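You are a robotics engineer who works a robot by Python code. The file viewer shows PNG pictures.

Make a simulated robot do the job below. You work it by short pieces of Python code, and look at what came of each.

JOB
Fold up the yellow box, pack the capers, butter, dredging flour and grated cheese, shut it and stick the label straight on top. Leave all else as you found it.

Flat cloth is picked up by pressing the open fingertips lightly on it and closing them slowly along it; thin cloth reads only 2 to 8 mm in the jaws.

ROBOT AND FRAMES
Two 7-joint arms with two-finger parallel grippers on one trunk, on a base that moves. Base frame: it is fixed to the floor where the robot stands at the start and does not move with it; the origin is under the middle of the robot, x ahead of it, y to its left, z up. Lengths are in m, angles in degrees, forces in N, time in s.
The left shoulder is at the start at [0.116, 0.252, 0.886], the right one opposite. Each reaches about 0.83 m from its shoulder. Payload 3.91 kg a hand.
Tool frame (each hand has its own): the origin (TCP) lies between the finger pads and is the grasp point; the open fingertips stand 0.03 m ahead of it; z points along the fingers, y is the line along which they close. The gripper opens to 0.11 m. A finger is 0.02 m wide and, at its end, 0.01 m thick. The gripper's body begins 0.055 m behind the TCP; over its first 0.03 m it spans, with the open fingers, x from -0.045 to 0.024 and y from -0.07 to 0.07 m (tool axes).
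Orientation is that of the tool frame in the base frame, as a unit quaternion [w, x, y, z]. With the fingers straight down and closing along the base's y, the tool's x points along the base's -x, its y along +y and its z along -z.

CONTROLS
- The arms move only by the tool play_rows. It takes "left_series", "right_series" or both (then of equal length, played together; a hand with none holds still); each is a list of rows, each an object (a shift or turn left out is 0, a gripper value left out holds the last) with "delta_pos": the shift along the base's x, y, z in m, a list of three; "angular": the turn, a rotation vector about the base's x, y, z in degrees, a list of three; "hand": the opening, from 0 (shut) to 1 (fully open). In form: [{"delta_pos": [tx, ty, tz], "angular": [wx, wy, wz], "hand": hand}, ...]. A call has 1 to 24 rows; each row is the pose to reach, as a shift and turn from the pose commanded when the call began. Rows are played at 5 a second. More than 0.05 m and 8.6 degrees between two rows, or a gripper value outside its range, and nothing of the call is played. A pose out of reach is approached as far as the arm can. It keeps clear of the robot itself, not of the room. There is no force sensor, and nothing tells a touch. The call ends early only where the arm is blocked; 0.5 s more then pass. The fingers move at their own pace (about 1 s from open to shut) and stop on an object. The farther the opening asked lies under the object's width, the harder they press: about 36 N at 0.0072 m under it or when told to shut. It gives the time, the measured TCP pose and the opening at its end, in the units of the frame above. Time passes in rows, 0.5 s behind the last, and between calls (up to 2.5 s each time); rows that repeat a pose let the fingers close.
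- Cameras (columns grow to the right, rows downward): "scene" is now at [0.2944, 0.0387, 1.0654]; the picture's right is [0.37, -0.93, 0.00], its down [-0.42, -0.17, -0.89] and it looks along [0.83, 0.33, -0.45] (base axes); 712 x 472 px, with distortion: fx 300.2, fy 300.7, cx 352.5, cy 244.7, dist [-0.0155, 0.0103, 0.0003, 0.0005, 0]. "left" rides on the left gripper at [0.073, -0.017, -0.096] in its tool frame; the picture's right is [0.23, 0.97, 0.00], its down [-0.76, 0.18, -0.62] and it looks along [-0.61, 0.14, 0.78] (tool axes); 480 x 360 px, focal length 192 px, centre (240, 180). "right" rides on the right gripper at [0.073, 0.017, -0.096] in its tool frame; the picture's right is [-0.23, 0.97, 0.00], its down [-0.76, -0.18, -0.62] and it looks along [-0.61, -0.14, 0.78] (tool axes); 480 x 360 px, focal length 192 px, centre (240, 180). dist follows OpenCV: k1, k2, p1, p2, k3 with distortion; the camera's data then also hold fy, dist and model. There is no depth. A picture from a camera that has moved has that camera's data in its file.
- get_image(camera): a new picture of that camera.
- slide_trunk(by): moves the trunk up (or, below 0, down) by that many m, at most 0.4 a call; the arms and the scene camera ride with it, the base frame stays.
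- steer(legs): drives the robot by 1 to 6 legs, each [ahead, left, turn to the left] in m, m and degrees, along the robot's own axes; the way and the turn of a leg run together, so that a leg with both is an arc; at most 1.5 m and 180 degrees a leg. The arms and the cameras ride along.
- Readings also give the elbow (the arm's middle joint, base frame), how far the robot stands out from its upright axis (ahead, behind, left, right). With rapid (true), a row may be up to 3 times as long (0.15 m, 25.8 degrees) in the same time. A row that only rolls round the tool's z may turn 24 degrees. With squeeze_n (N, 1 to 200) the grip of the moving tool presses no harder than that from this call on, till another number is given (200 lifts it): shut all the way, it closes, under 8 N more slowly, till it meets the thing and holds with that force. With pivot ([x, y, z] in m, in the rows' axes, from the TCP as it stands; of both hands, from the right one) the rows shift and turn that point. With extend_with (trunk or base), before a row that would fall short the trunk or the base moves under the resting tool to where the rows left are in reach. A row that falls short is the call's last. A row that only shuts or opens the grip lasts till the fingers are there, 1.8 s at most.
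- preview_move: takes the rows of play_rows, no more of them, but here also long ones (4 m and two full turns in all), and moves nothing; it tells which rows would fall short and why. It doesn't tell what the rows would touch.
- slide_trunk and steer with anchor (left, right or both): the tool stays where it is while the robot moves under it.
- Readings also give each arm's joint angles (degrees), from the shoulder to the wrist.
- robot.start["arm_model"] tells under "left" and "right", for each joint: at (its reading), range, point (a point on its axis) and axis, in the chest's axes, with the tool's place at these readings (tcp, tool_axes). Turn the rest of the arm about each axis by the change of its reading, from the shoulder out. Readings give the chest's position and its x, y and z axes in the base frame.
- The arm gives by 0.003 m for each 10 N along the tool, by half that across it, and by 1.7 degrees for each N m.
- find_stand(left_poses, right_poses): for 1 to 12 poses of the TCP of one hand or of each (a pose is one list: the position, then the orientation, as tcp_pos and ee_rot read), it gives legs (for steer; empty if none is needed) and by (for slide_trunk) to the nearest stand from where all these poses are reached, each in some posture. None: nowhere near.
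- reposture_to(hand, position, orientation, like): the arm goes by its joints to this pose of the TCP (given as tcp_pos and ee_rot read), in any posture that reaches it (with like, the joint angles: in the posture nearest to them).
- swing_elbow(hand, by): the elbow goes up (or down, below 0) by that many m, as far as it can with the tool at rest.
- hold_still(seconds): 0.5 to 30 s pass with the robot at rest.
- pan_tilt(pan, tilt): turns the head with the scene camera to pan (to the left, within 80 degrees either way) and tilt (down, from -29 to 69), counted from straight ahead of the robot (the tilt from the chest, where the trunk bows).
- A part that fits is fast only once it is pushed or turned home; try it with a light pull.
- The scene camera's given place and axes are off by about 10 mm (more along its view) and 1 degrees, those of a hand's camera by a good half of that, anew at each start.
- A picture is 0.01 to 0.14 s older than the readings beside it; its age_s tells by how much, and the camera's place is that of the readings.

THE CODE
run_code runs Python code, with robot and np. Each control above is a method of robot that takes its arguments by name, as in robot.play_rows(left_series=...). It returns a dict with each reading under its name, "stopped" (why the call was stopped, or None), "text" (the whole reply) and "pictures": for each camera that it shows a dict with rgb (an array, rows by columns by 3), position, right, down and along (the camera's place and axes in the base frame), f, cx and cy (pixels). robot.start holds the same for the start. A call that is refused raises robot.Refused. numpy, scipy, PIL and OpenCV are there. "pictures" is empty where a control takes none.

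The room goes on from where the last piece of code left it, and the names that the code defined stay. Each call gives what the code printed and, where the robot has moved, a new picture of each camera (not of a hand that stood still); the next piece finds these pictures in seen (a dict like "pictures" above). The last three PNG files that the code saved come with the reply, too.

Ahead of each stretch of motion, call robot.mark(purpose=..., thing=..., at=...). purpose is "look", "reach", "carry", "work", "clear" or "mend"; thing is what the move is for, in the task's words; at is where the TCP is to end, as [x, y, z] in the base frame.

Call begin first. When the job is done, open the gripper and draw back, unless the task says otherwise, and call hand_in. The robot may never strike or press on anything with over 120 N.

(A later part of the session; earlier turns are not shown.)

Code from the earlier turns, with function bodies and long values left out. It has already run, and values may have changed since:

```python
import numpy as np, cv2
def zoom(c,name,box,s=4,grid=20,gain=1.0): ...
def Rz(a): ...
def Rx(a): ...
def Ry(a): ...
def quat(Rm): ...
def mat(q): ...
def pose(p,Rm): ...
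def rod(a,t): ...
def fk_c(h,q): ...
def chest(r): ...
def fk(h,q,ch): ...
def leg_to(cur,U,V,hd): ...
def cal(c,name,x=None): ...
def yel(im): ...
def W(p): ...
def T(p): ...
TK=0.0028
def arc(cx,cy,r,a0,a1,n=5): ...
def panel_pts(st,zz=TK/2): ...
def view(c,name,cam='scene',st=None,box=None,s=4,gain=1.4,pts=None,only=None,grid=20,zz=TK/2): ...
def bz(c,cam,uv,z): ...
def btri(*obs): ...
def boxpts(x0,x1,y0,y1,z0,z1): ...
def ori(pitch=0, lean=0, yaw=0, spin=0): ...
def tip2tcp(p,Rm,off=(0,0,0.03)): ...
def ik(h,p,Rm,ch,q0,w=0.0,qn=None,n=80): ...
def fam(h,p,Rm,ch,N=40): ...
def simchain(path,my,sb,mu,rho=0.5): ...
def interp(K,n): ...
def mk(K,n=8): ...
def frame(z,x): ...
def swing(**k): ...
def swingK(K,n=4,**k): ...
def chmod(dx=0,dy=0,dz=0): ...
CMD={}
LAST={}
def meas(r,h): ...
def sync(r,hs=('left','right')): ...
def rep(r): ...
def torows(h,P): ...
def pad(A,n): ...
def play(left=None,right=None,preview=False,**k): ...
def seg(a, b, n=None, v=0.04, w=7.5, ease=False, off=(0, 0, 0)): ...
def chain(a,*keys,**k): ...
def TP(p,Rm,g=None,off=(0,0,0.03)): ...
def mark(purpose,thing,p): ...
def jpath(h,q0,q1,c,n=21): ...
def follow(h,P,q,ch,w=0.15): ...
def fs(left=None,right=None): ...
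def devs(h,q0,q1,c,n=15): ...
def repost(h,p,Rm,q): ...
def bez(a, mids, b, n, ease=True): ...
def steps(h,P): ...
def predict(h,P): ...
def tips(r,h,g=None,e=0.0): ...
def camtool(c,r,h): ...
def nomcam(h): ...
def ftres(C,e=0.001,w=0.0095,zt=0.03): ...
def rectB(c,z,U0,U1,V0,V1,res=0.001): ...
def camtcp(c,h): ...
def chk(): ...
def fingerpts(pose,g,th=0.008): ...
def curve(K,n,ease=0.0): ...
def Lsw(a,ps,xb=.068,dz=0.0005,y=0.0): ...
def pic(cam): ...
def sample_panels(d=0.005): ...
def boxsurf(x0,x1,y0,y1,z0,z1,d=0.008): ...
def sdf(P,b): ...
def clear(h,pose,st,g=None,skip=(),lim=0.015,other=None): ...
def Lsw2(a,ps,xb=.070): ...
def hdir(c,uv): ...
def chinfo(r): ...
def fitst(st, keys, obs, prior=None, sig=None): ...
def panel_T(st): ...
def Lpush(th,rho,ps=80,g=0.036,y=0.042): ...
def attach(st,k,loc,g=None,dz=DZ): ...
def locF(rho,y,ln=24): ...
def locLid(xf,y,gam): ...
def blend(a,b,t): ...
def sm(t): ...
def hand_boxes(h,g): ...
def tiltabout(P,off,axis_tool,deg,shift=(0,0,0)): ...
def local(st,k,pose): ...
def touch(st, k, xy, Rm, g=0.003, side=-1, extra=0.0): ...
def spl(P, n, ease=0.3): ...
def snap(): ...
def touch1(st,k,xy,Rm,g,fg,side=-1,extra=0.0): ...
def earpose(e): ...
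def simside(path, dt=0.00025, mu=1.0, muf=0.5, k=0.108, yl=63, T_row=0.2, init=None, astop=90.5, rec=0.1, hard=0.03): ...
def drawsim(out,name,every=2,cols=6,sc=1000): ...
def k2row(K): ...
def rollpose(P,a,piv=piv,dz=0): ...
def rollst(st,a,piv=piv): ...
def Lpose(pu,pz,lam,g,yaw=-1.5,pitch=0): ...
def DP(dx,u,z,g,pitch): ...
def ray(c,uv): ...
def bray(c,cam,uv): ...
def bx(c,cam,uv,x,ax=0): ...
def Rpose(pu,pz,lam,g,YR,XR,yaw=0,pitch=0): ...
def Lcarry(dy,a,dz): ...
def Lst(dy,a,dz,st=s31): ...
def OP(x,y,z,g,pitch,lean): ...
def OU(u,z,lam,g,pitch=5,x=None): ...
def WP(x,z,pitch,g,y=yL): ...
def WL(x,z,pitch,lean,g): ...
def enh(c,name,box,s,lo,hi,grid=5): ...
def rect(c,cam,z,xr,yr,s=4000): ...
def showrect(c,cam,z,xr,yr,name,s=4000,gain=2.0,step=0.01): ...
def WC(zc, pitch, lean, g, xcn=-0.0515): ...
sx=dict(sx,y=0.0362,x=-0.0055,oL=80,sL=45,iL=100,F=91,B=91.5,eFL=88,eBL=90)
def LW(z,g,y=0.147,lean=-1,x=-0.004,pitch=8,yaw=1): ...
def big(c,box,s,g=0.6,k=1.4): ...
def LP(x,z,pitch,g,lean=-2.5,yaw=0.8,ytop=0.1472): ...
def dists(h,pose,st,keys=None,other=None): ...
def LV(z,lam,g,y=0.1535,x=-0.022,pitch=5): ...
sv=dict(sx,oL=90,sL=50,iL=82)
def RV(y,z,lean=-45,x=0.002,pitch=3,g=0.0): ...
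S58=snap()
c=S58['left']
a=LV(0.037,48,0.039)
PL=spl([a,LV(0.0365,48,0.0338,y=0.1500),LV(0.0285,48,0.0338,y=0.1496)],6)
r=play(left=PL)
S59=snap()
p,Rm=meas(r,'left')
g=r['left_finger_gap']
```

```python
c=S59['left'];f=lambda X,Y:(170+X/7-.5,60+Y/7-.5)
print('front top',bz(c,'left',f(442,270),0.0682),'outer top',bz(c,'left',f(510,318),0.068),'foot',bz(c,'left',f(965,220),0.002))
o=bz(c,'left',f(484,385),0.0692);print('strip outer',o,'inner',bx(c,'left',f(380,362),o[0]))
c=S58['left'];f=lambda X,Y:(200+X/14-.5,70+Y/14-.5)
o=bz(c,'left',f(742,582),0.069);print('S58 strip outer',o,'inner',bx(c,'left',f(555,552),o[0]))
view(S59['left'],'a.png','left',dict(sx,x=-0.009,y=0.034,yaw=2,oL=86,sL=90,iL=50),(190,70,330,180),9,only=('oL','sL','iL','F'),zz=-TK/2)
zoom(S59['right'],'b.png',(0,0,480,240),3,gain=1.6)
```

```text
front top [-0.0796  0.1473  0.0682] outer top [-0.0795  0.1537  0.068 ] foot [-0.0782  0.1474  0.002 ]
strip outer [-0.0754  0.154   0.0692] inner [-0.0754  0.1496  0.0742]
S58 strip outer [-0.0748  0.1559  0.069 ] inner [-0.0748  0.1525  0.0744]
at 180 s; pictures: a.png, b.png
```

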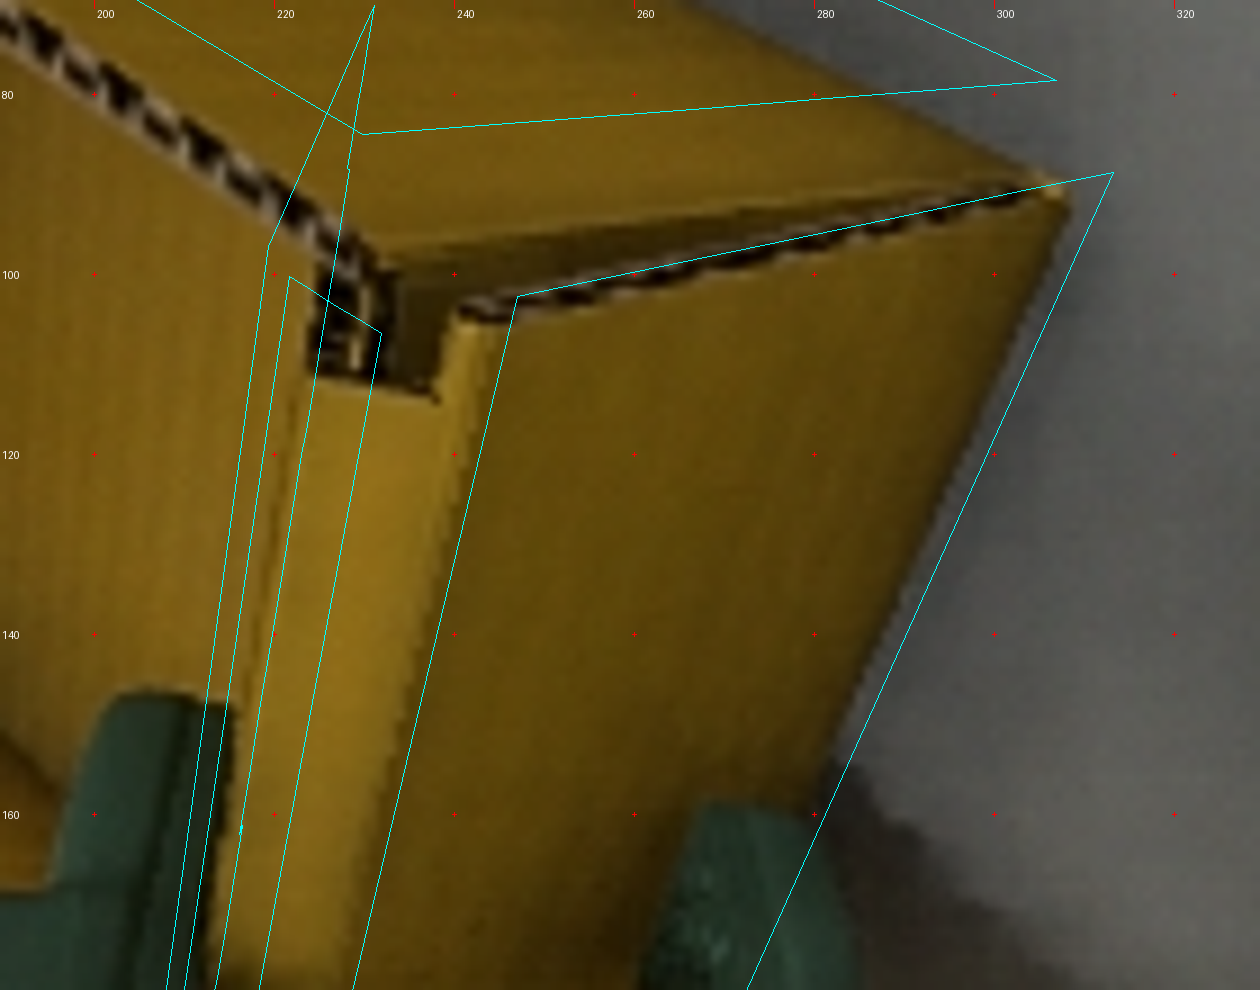

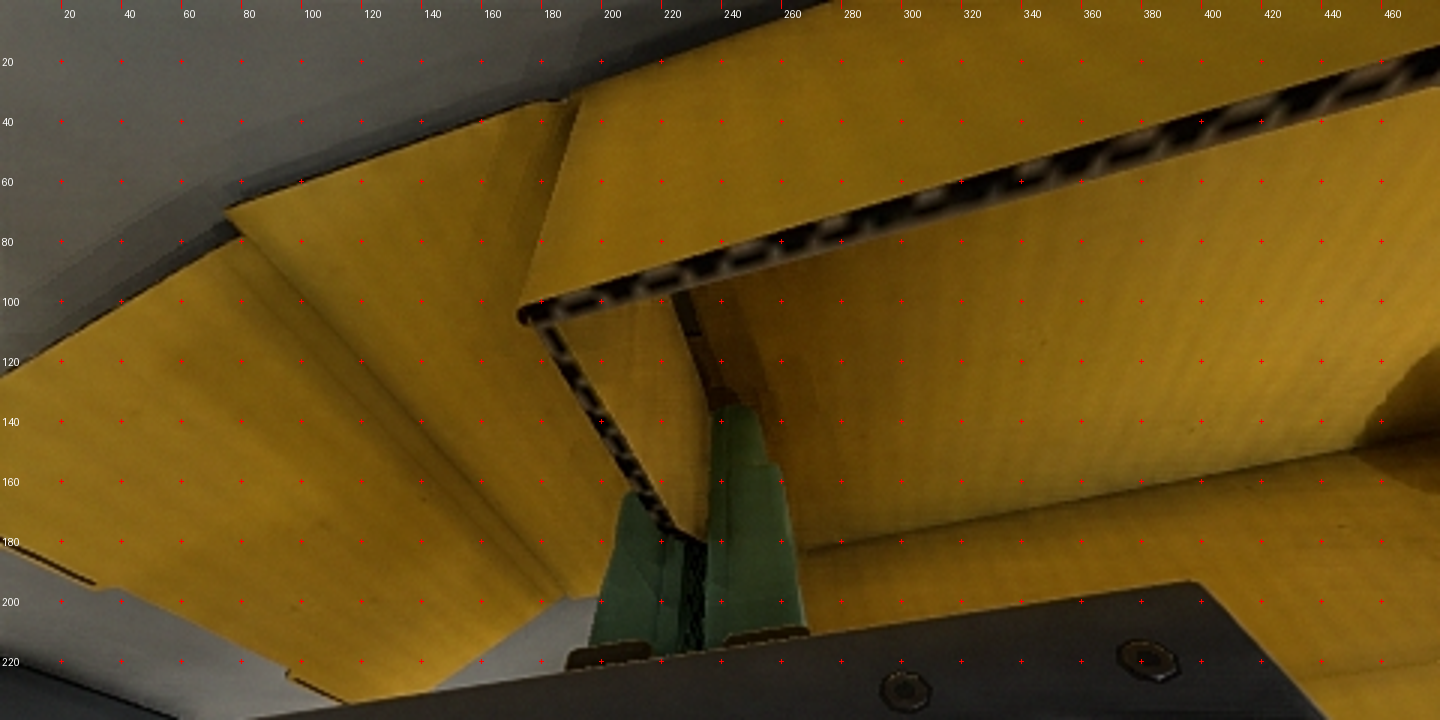

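```python
a=LV(0.0285,48,0.0338,y=0.1496)
PL=seg(a,LV(0.0195,48,0.0338,y=0.1494),5)
r=play(left=PL)
S60=snap()
big(S60['left'],(170,60,330,250),7,k=1.4).save('a.png')
p,Rm=meas(r,'left');g=r['left_finger_gap'];print('outer tip',p+Rm@[0,g/2,0.03],'inner tip',p+Rm@[0,-g/2,0.03])
```

```text
t 180.9 stopped None
  left tcp [-0.0253  0.1619  0.0601] tip [-0.0224  0.14    0.0398] err mm [-0.5  1.7  8. ] deg [ 0.8 -0.2 -0.2] gap 0.0372 
     q [57.7, 39.0, -63.3, 107.1, 76.1, -50.0, 50.3] elbow [-0.24  0.55  0.2 ]
  right tcp [-0.0051 -0.077   0.0391] tip [ 0.0021 -0.077   0.01  ] err mm [ 3.6 -0.2  3.5] deg [ 0.1  0.1 -0.2] gap 0.0027 
     q [95.3, 43.2, -107.1, 114.6, -125.7, 68.5, -96.4] elbow [-0.14 -0.35  0.33]
outer tip [-0.0224  0.1526  0.0262] inner tip [-0.0223  0.1274  0.0535]
at 181 s; pictures: scene, a.png
```

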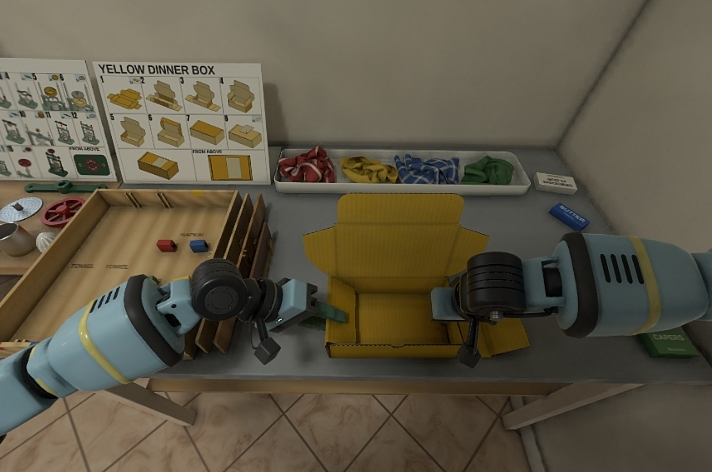

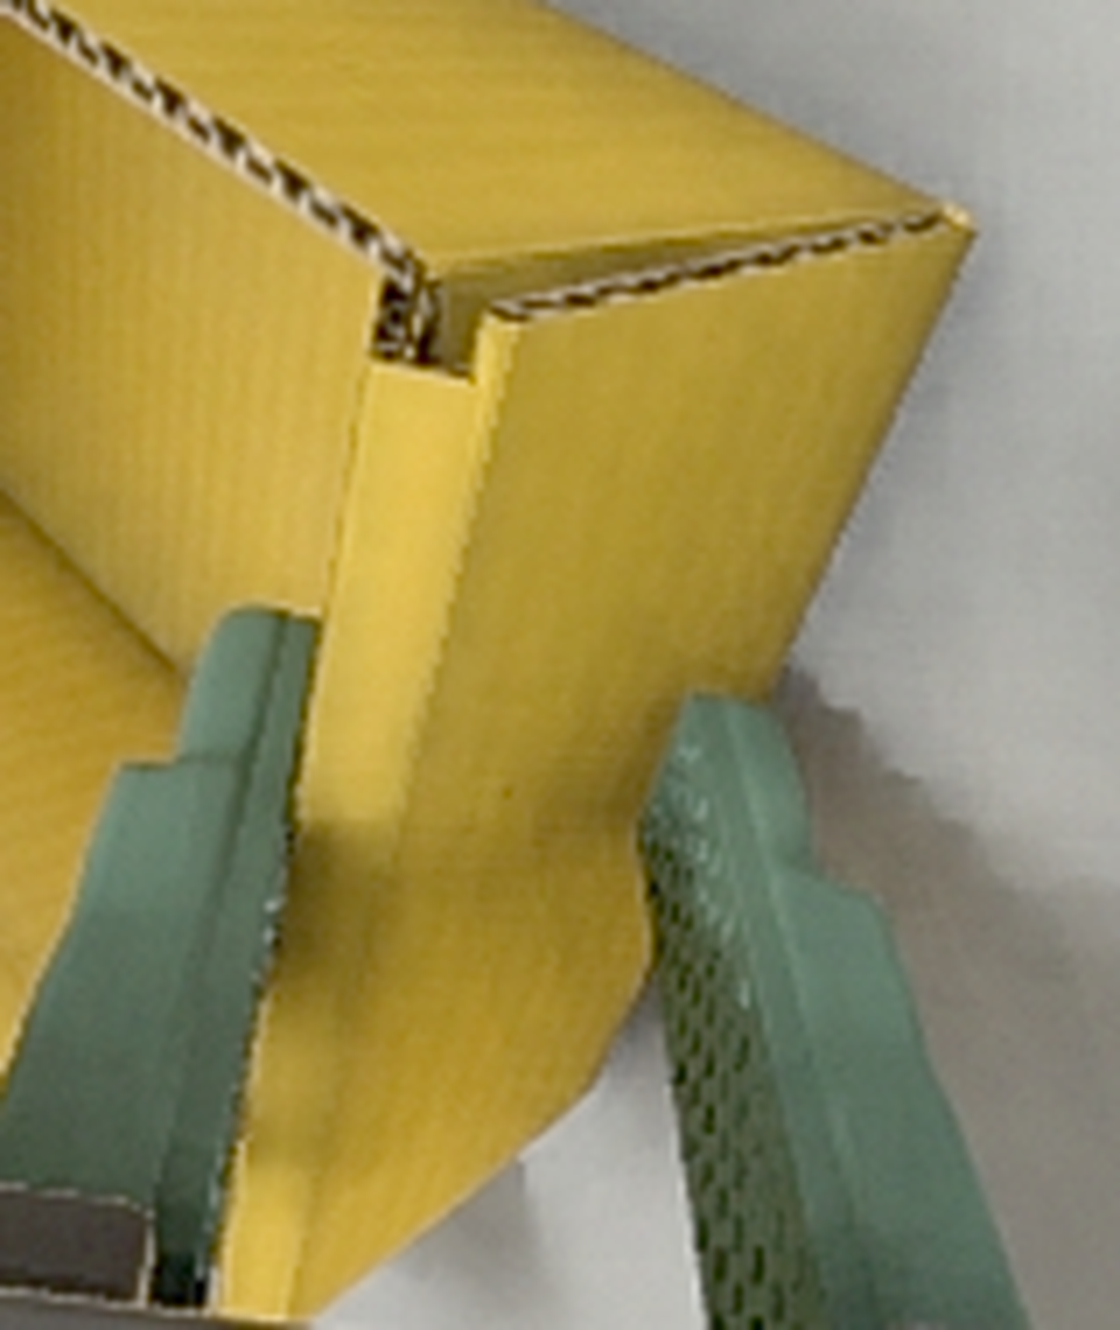

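```python
sv=dict(sx,x=-0.009,y=0.035,yaw=1.8,oL=86,sL=45,iL=92,F=88,B=88,eFR=80,eBR=80)
PL=seg(LV(0.0195,48,0.0338,y=0.1494),LV(0.0285,48,0.0338,y=0.1496),3)
a=(CMD['right'][0],CMD['right'][1],0.0)
t0=a[0]+a[1]@[0,0,.03]
K=[TP(t0+[0,0,0.006],ori(14,0),0.016),TP([-0.003,-0.0765,0.045],ori(12,0),0.018),TP([-0.003,-0.068,0.073],ori(10,-4),0.014),RV(-0.02,0.082,-18,x=-0.003,pitch=7,g=0.003),RV(0.05,0.072,-37,x=-0.002,pitch=4),RV(0.100,0.047,-45,x=-0.001)]
PR=[TP(t0+[0,0,0.002],ori(14,0),0.016),K[0]]+spl(K,13,ease=0.5)
print(steps('right',PR));predict('right',PR)
Lm=meas(LAST['r'],'left')+(0.037,)
for i,p in enumerate(PR): print(i,clear('right',p,sv,other=Lm,lim=0.008))
play(left=PL,right=PR,preview=True);
```

```text
(np.float64(0.024), np.float64(8.0))
right err 0.0 margin [73. 61. 41. 26. 37. 40. 49.] step 6.0 end [  77.   38.  -85.  103.  -97.   40. -123.] elbow end [-0.15 -0.33  0.26] y range -0.37 -0.33
0 base:f+tip:4 eFR:f-:-7 eBR:f-tip:-6 oR:f-tip:4 table:f-tip:6
1 base:f+tip:8 eFR:f-:-7 eBR:f-tip:-6 oR:f-tip:8
2 eFR:f-:-6 eBR:f-tip:-6
3 eFR:f-tip:-6 eBR:f-tip:-5
4 eFR:f-tip:-2 eBR:f-tip:-1
5 
6 
7 
8 
9 
10 
11 
12 OTHER:f+tip:36
13 OTHER:f+tip:24
14 OTHER:f+tip:17
every row is in reach
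at 181 s; pictures: scene
```

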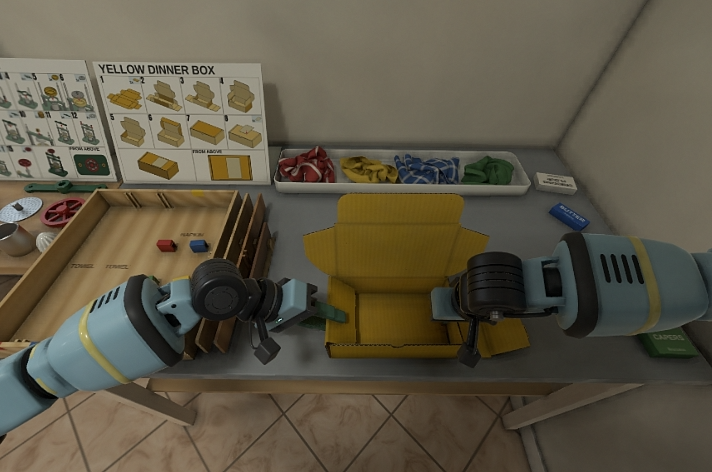

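```python
mark('reach','foot of the left inner wall of the yellow box',PR[-1][0])
r=play(left=PL,right=PR)
S61=snap()
zoom(S61['right'],'a.png',(0,0,480,260),3.2,gain=1.6)
big(S61['left'],(60,0,330,250),5,k=1.3).save('b.png')
```

```text
t 184.2 stopped None
  left tcp [-0.0252  0.1621  0.0606] tip [-0.0221  0.1403  0.0402] err mm [-0.4  1.6 -0.5] deg [ 1.  -0.1  0.2] gap 0.0346 
     q [57.7, 39.2, -63.2, 107.9, 75.2, -50.2, 51.6] elbow [-0.23  0.54  0.2 ]
  right tcp [-0.0001  0.08    0.0693] tip [0.0011 0.1012 0.0481] err mm [2.2 1.2 1.1] deg [-0.   0.6 -0.3] gap 0.0002 
     q [83.2, 37.6, -91.5, 102.9, -93.8, 36.1, -121.2] elbow [-0.13 -0.33  0.28]
at 184 s; pictures: scene, right, a.png, b.png
```

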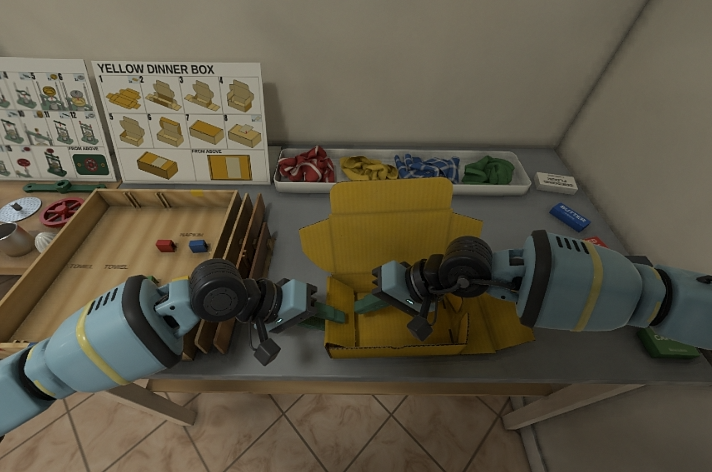

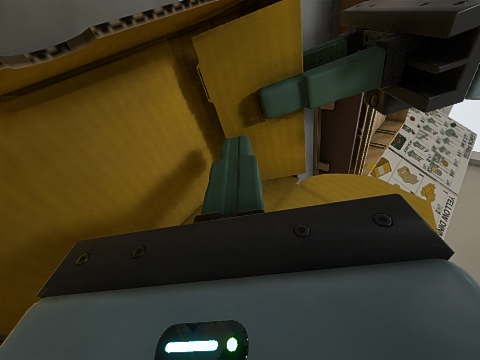

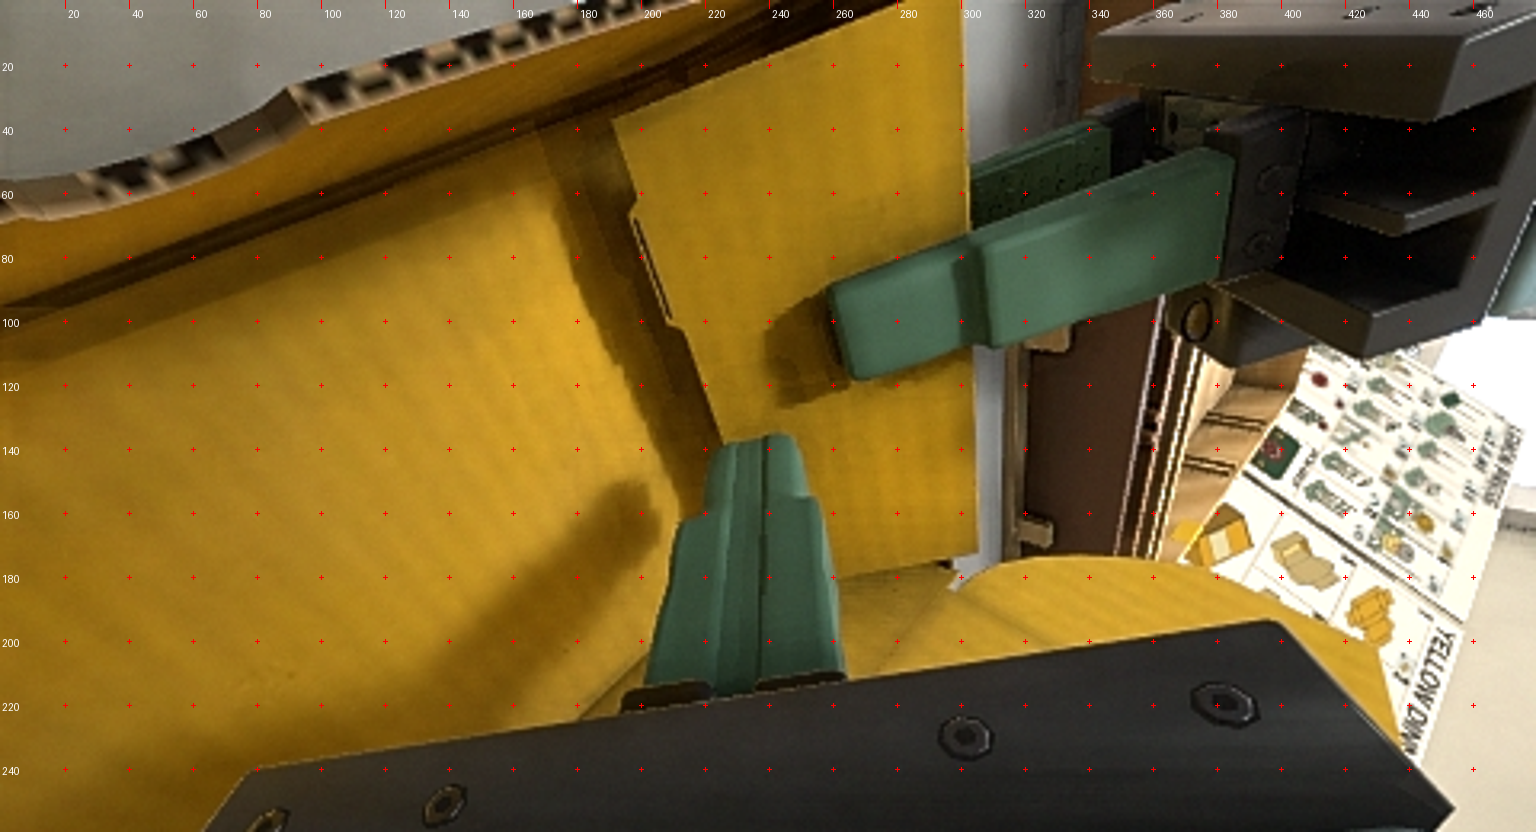

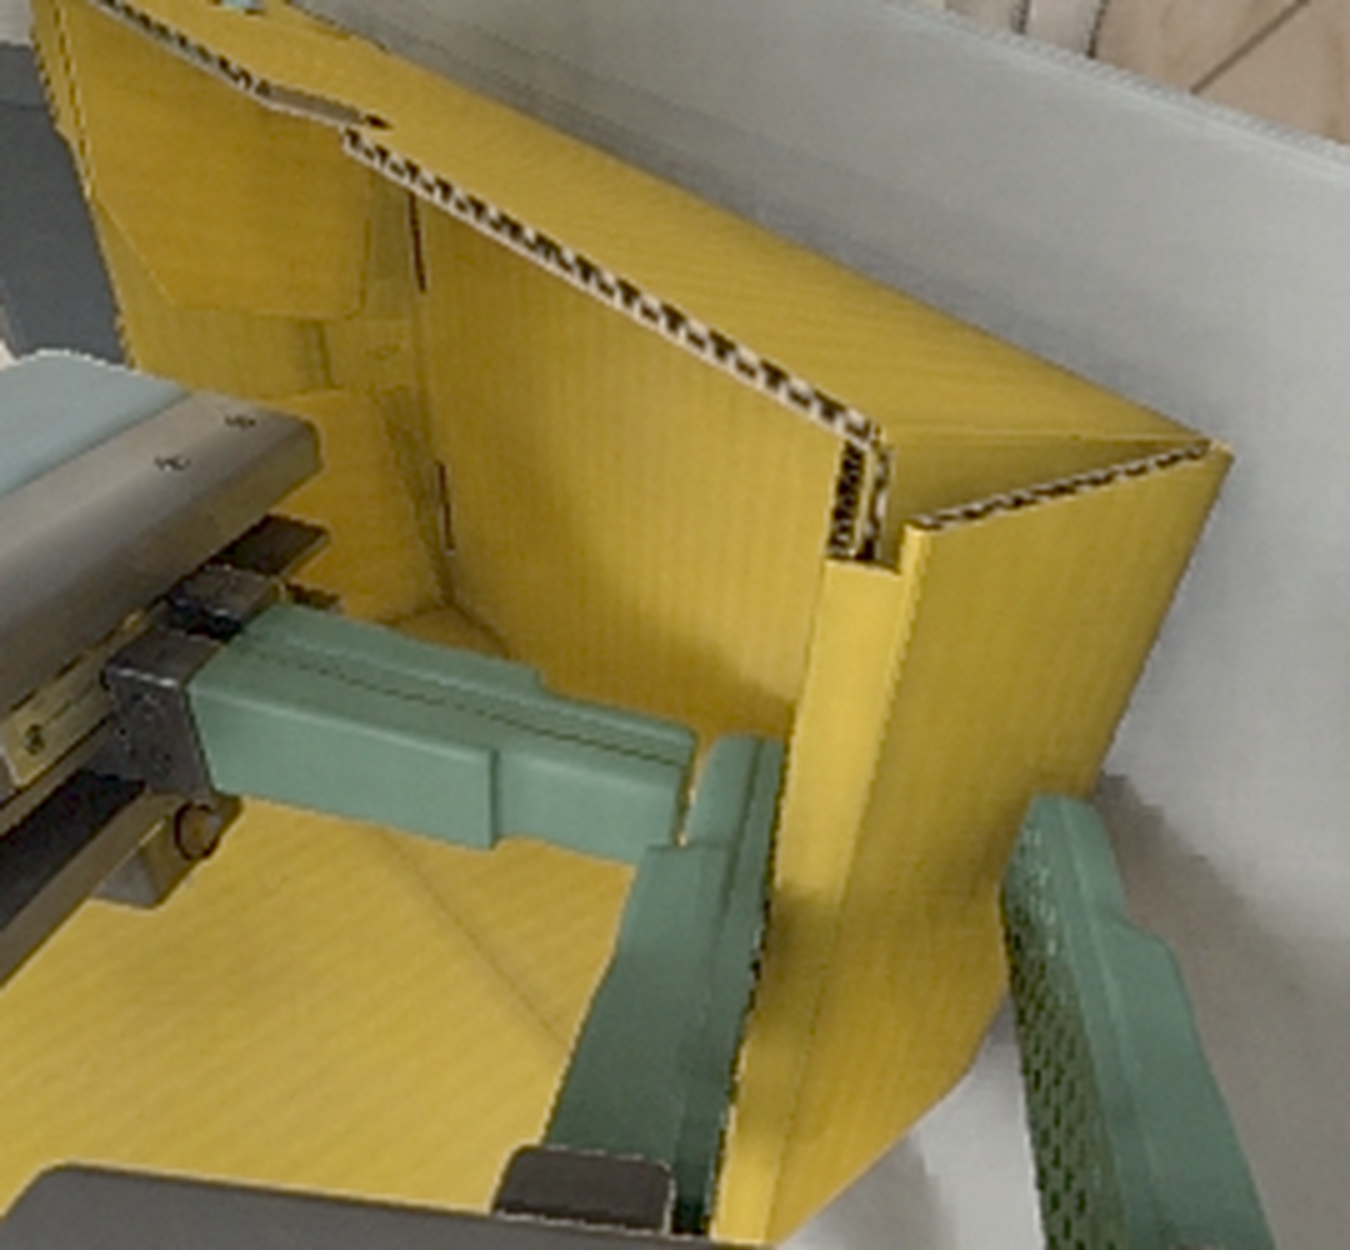

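```python
view(S61['scene'],'a.png','scene',sv,(290,165,560,375),5)
view(S61['right'],'b.png','right',sv,(0,0,330,230),4,only=('F','iL','base','B'))
view(S61['left'],'c.png','left',sv,(60,0,330,250),5,only=('F','oL','base','B','eFR','eBR'))
```

```text
at 184 s; pictures: a.png, b.png, c.png
```

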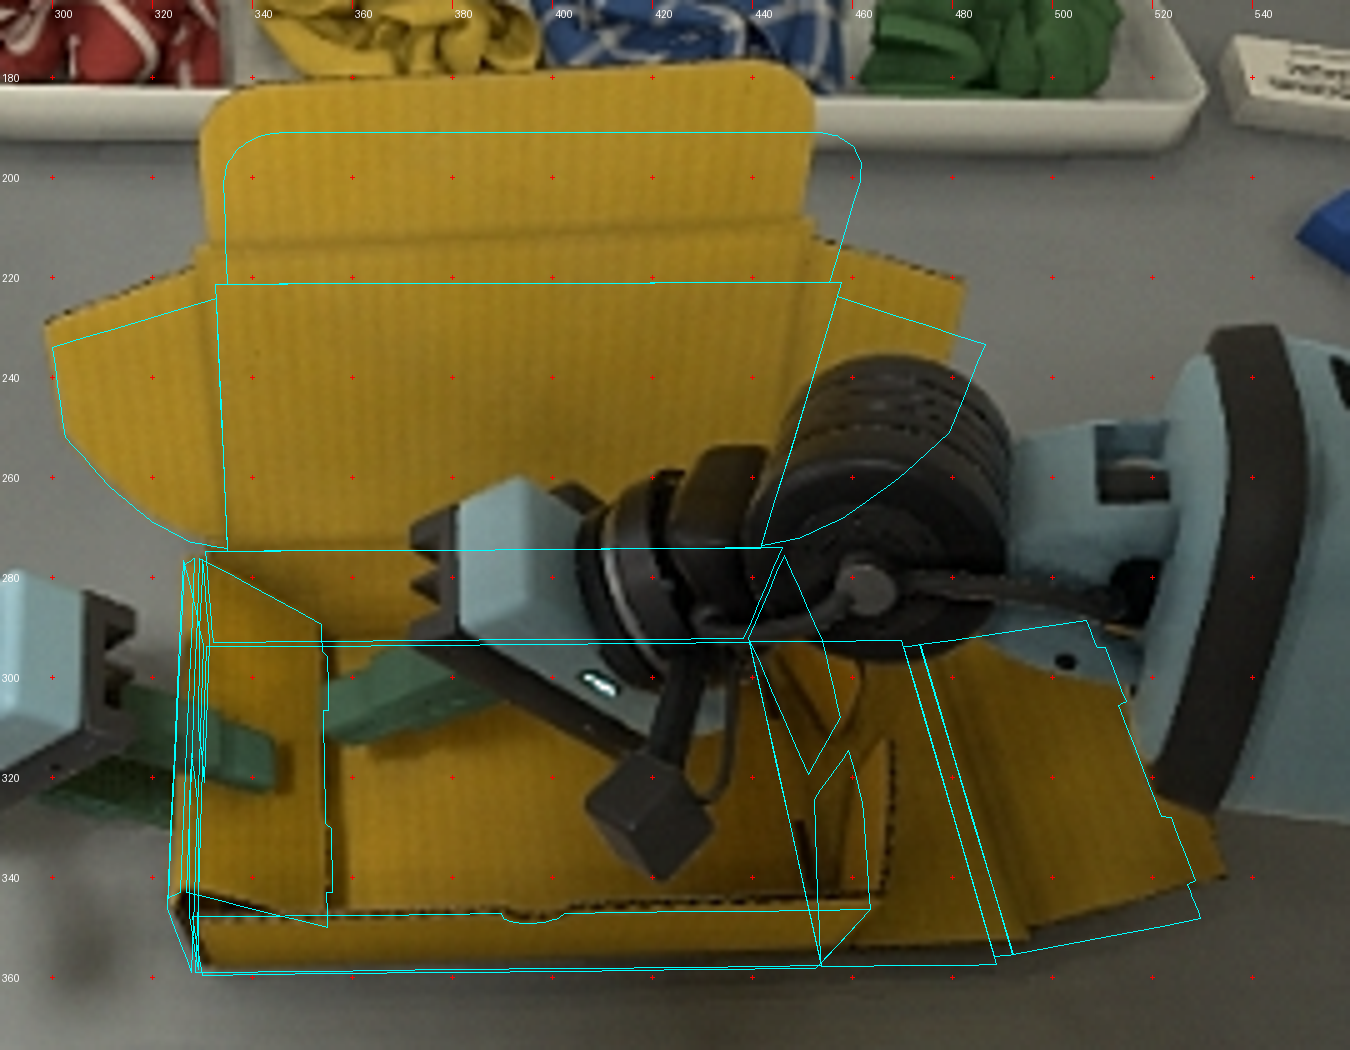

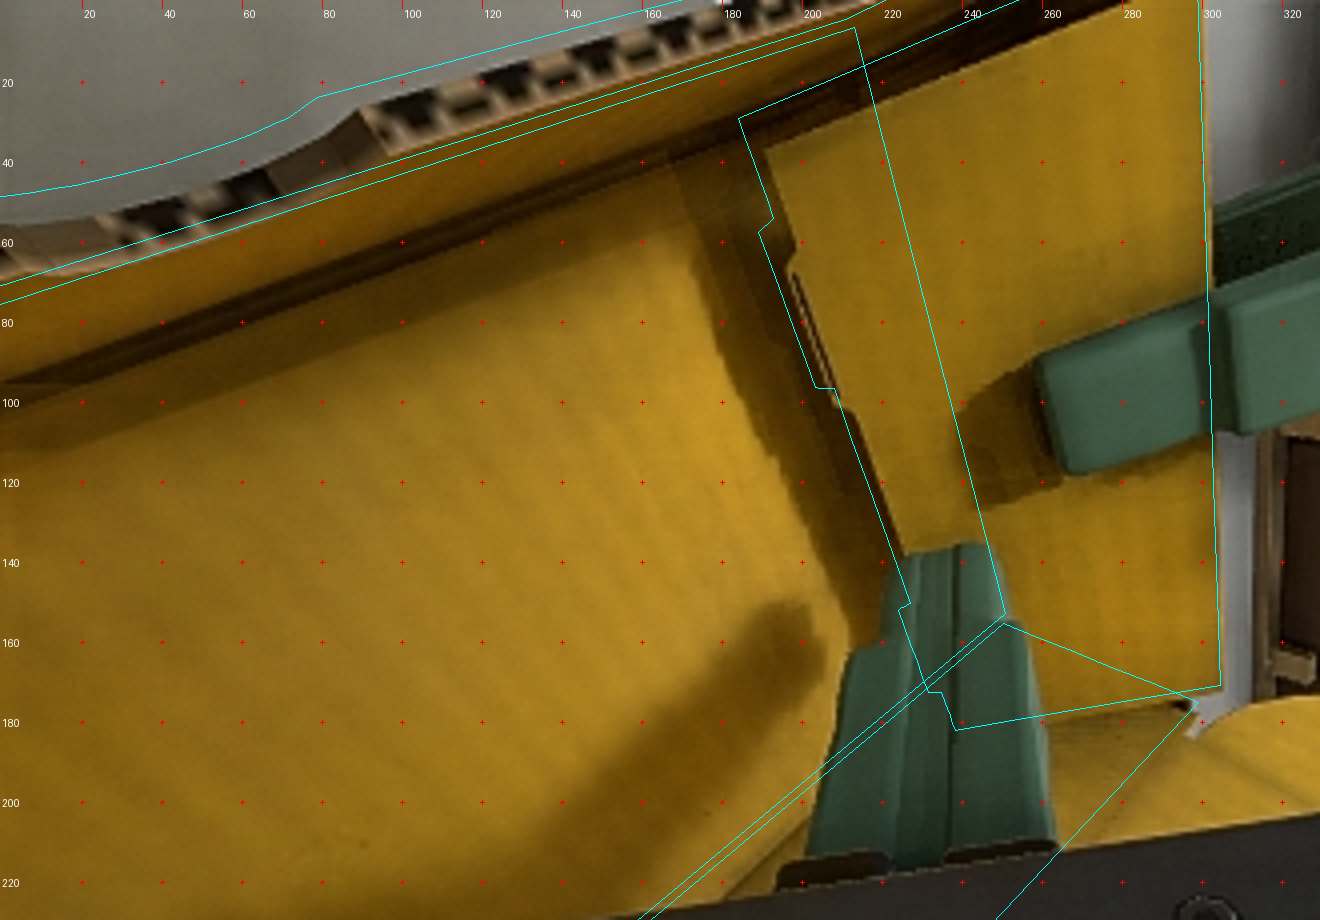

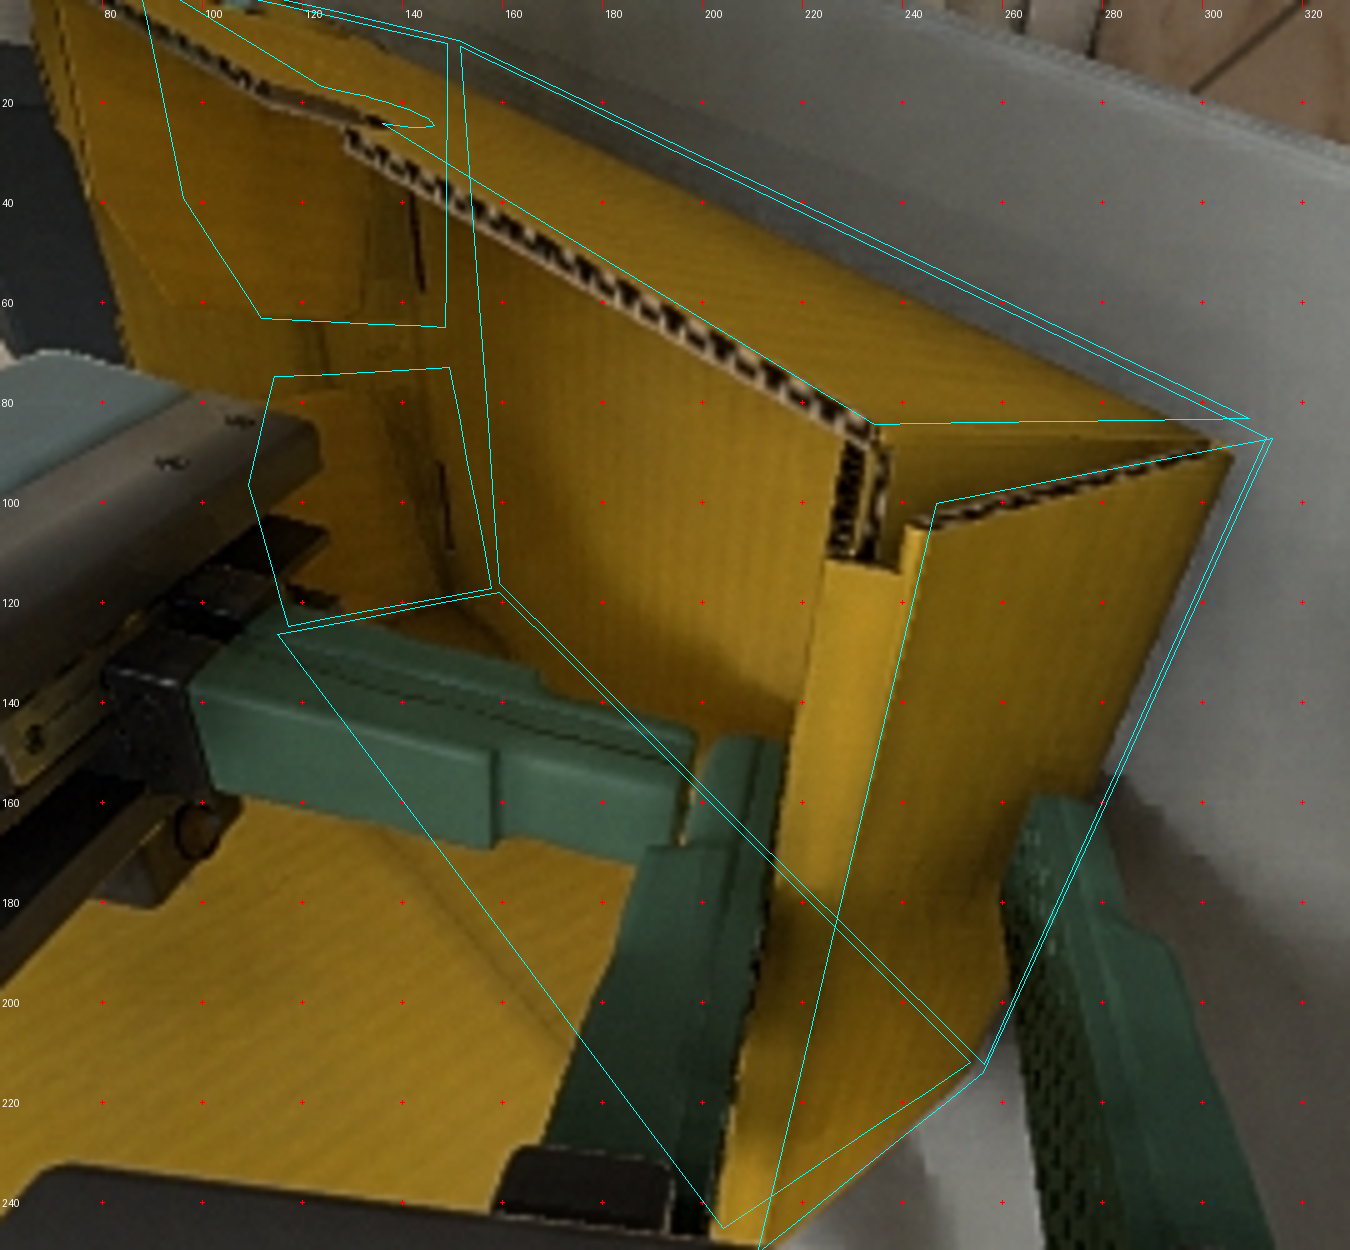

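```python
a=LV(0.0285,48,0.0338,y=0.1496)
LB=LV(0.0346,52,0.043,y=0.1505)
PL=[a]+seg(a,LB,4,off=(0,0.02,0.03))
K=[RV(0.100,0.047,x=-0.001),RV(0.110,0.036,x=-0.001),RV(0.1205,0.0245,x=-0.001),RV(0.129,0.016,x=-0.001),RV(0.1348,0.012,x=-0.001)]
PR=spl(K,9,ease=0.5)
print(clear('left',LB,sv),'|',clear('right',PR[-1],sv,other=LB))
mark('work','left inner wall of the yellow box',PR[-1][0])
r=play(left=PL,right=PR)
S62=snap()
zoom(S62['right'],'a.png',(140,0,400,200),5.5,gain=1.8)
big(S62['left'],(130,40,330,250),6,k=1.3).save('b.png')
```

```text
eFL:f+tip:-1 eBL:f+tip:4 oL:f+tip:-3 sL:f-:11 iL:f-:10 | base:f-tip:3 lid:plug:7 eFL:f+tip:10 eBL:f+tip:6 oL:f+tip:9 iL:f+:-7 OTHER:f+tip:18 table:f-tip:5
t 186.8 stopped None
  left tcp [-0.0258  0.1619  0.0666] tip [-0.023   0.1387  0.0477] err mm [-1.1  1.1 -3.3] deg [1.1 0.4 0.1] gap 0.0429 
     q [56.2, 39.7, -61.6, 107.3, 80.0, -48.0, 47.5] elbow [-0.24  0.55  0.2 ]
  right tcp [0.0016 0.114  0.0357] tip [0.0027 0.1351 0.0144] err mm [3.9 0.4 2.5] deg [-0.1  0.5 -0.2] gap 0.0002 
     q [80.8, 30.8, -93.8, 96.0, -96.3, 33.0, -120.7] elbow [-0.13 -0.29  0.26]
at 187 s; pictures: scene, right, left, a.png, b.png
```

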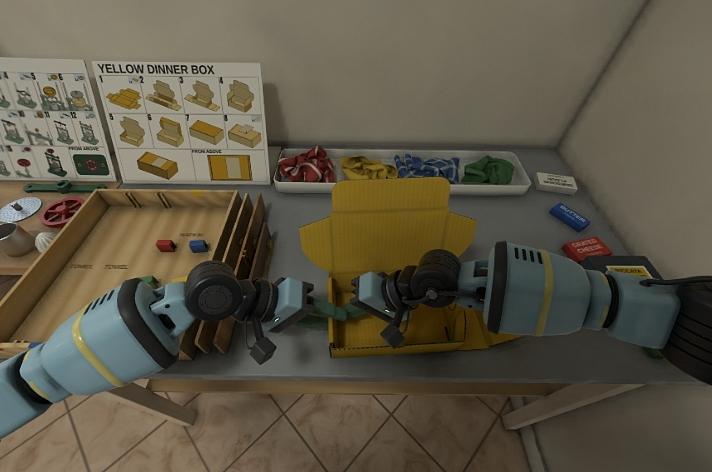

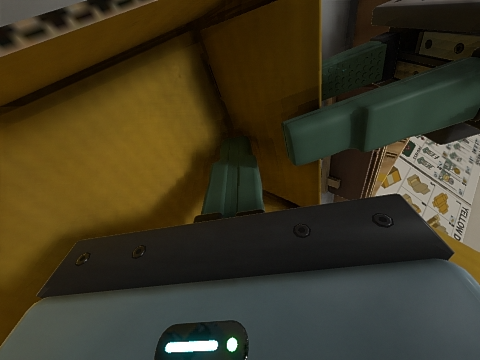

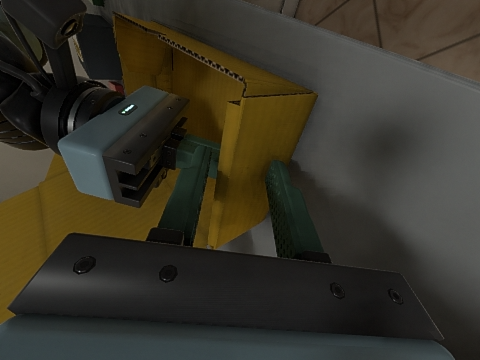

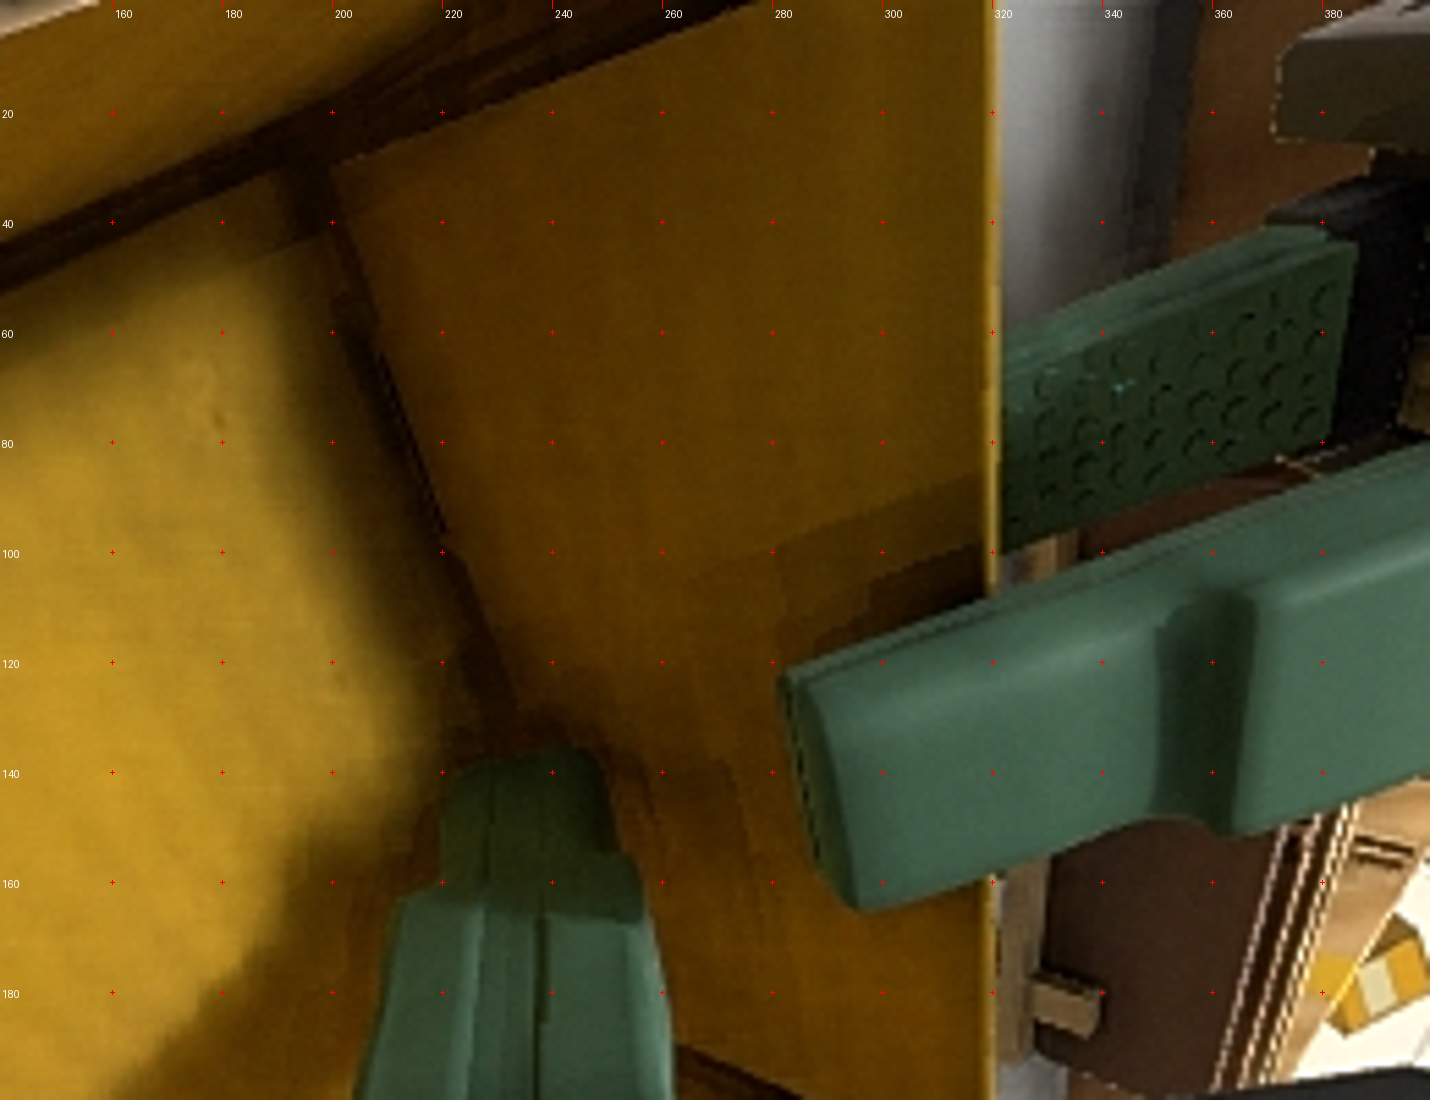

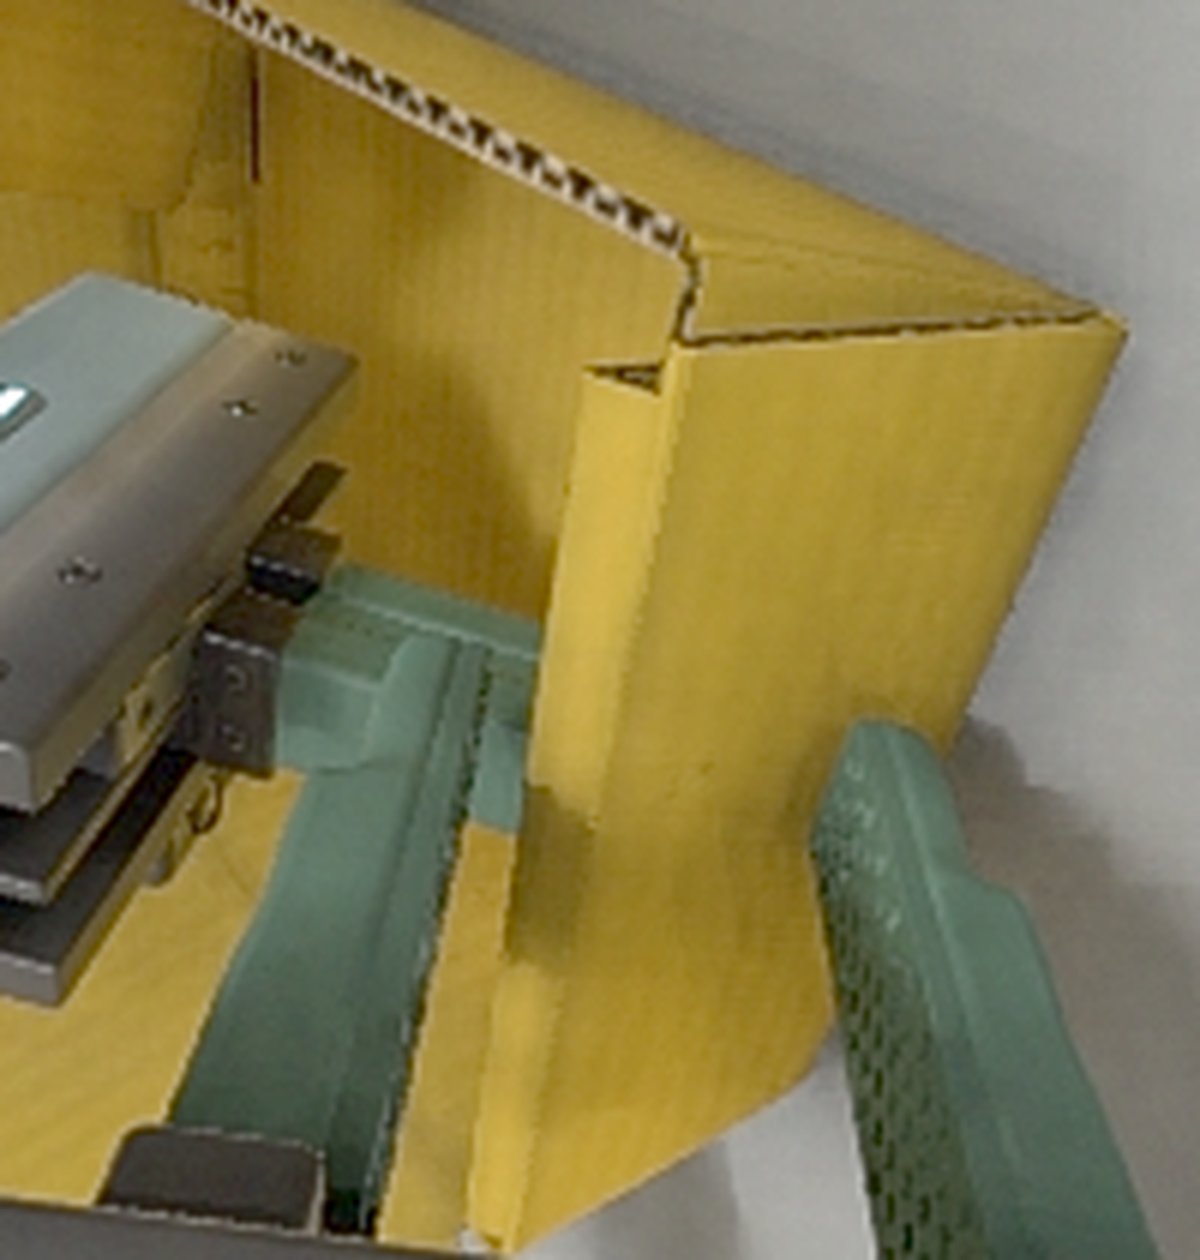

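```python
cs=[pic('right') for _ in range(4)];av=dict(cs[0]);av['rgb']=np.mean([c['rgb'].astype(float) for c in cs],axis=0)
big(av,(185,20,255,145),10,g=0.8,k=5).save('a.png')
c=S62['left'];f=lambda X,Y:(130+X/6-.5,40+Y/6-.5)
print('outer top F',bz(c,'left',f(680,347),0.068),'outer top B',bz(c,'left',f(515,1250),0.068),'foot F',bz(c,'left',f(1122,322),0.002),'foot B',bz(c,'left',f(826,1040),0.002),'front top',bz(c,'left',f(700,237),0.067))
o=bz(c,'left',f(660,396),0.0692);print('strip outer',o,'inner',bx(c,'left',f(586,371),o[0]))
c=S62['scene'];print(bz(c,'scene',(333,357),0.002),bz(c,'scene',(461,349.5),0.002))
view(S62['scene'],'b.png','scene',None,(290,165,560,375),5)
```

```text
outer top F [-0.0784  0.1428  0.068 ] outer top B [0.0569 0.1561 0.068 ] foot F [-0.0782  0.1431  0.002 ] foot B [0.0465 0.1554 0.002 ] front top [-0.0861  0.1409  0.067 ]
strip outer [-0.0746  0.1432  0.0692] inner [-0.0746  0.1382  0.0733]
[-0.0767  0.14    0.002 ] [-0.058  -0.0987  0.002 ]
at 187 s; pictures: a.png, b.png
```

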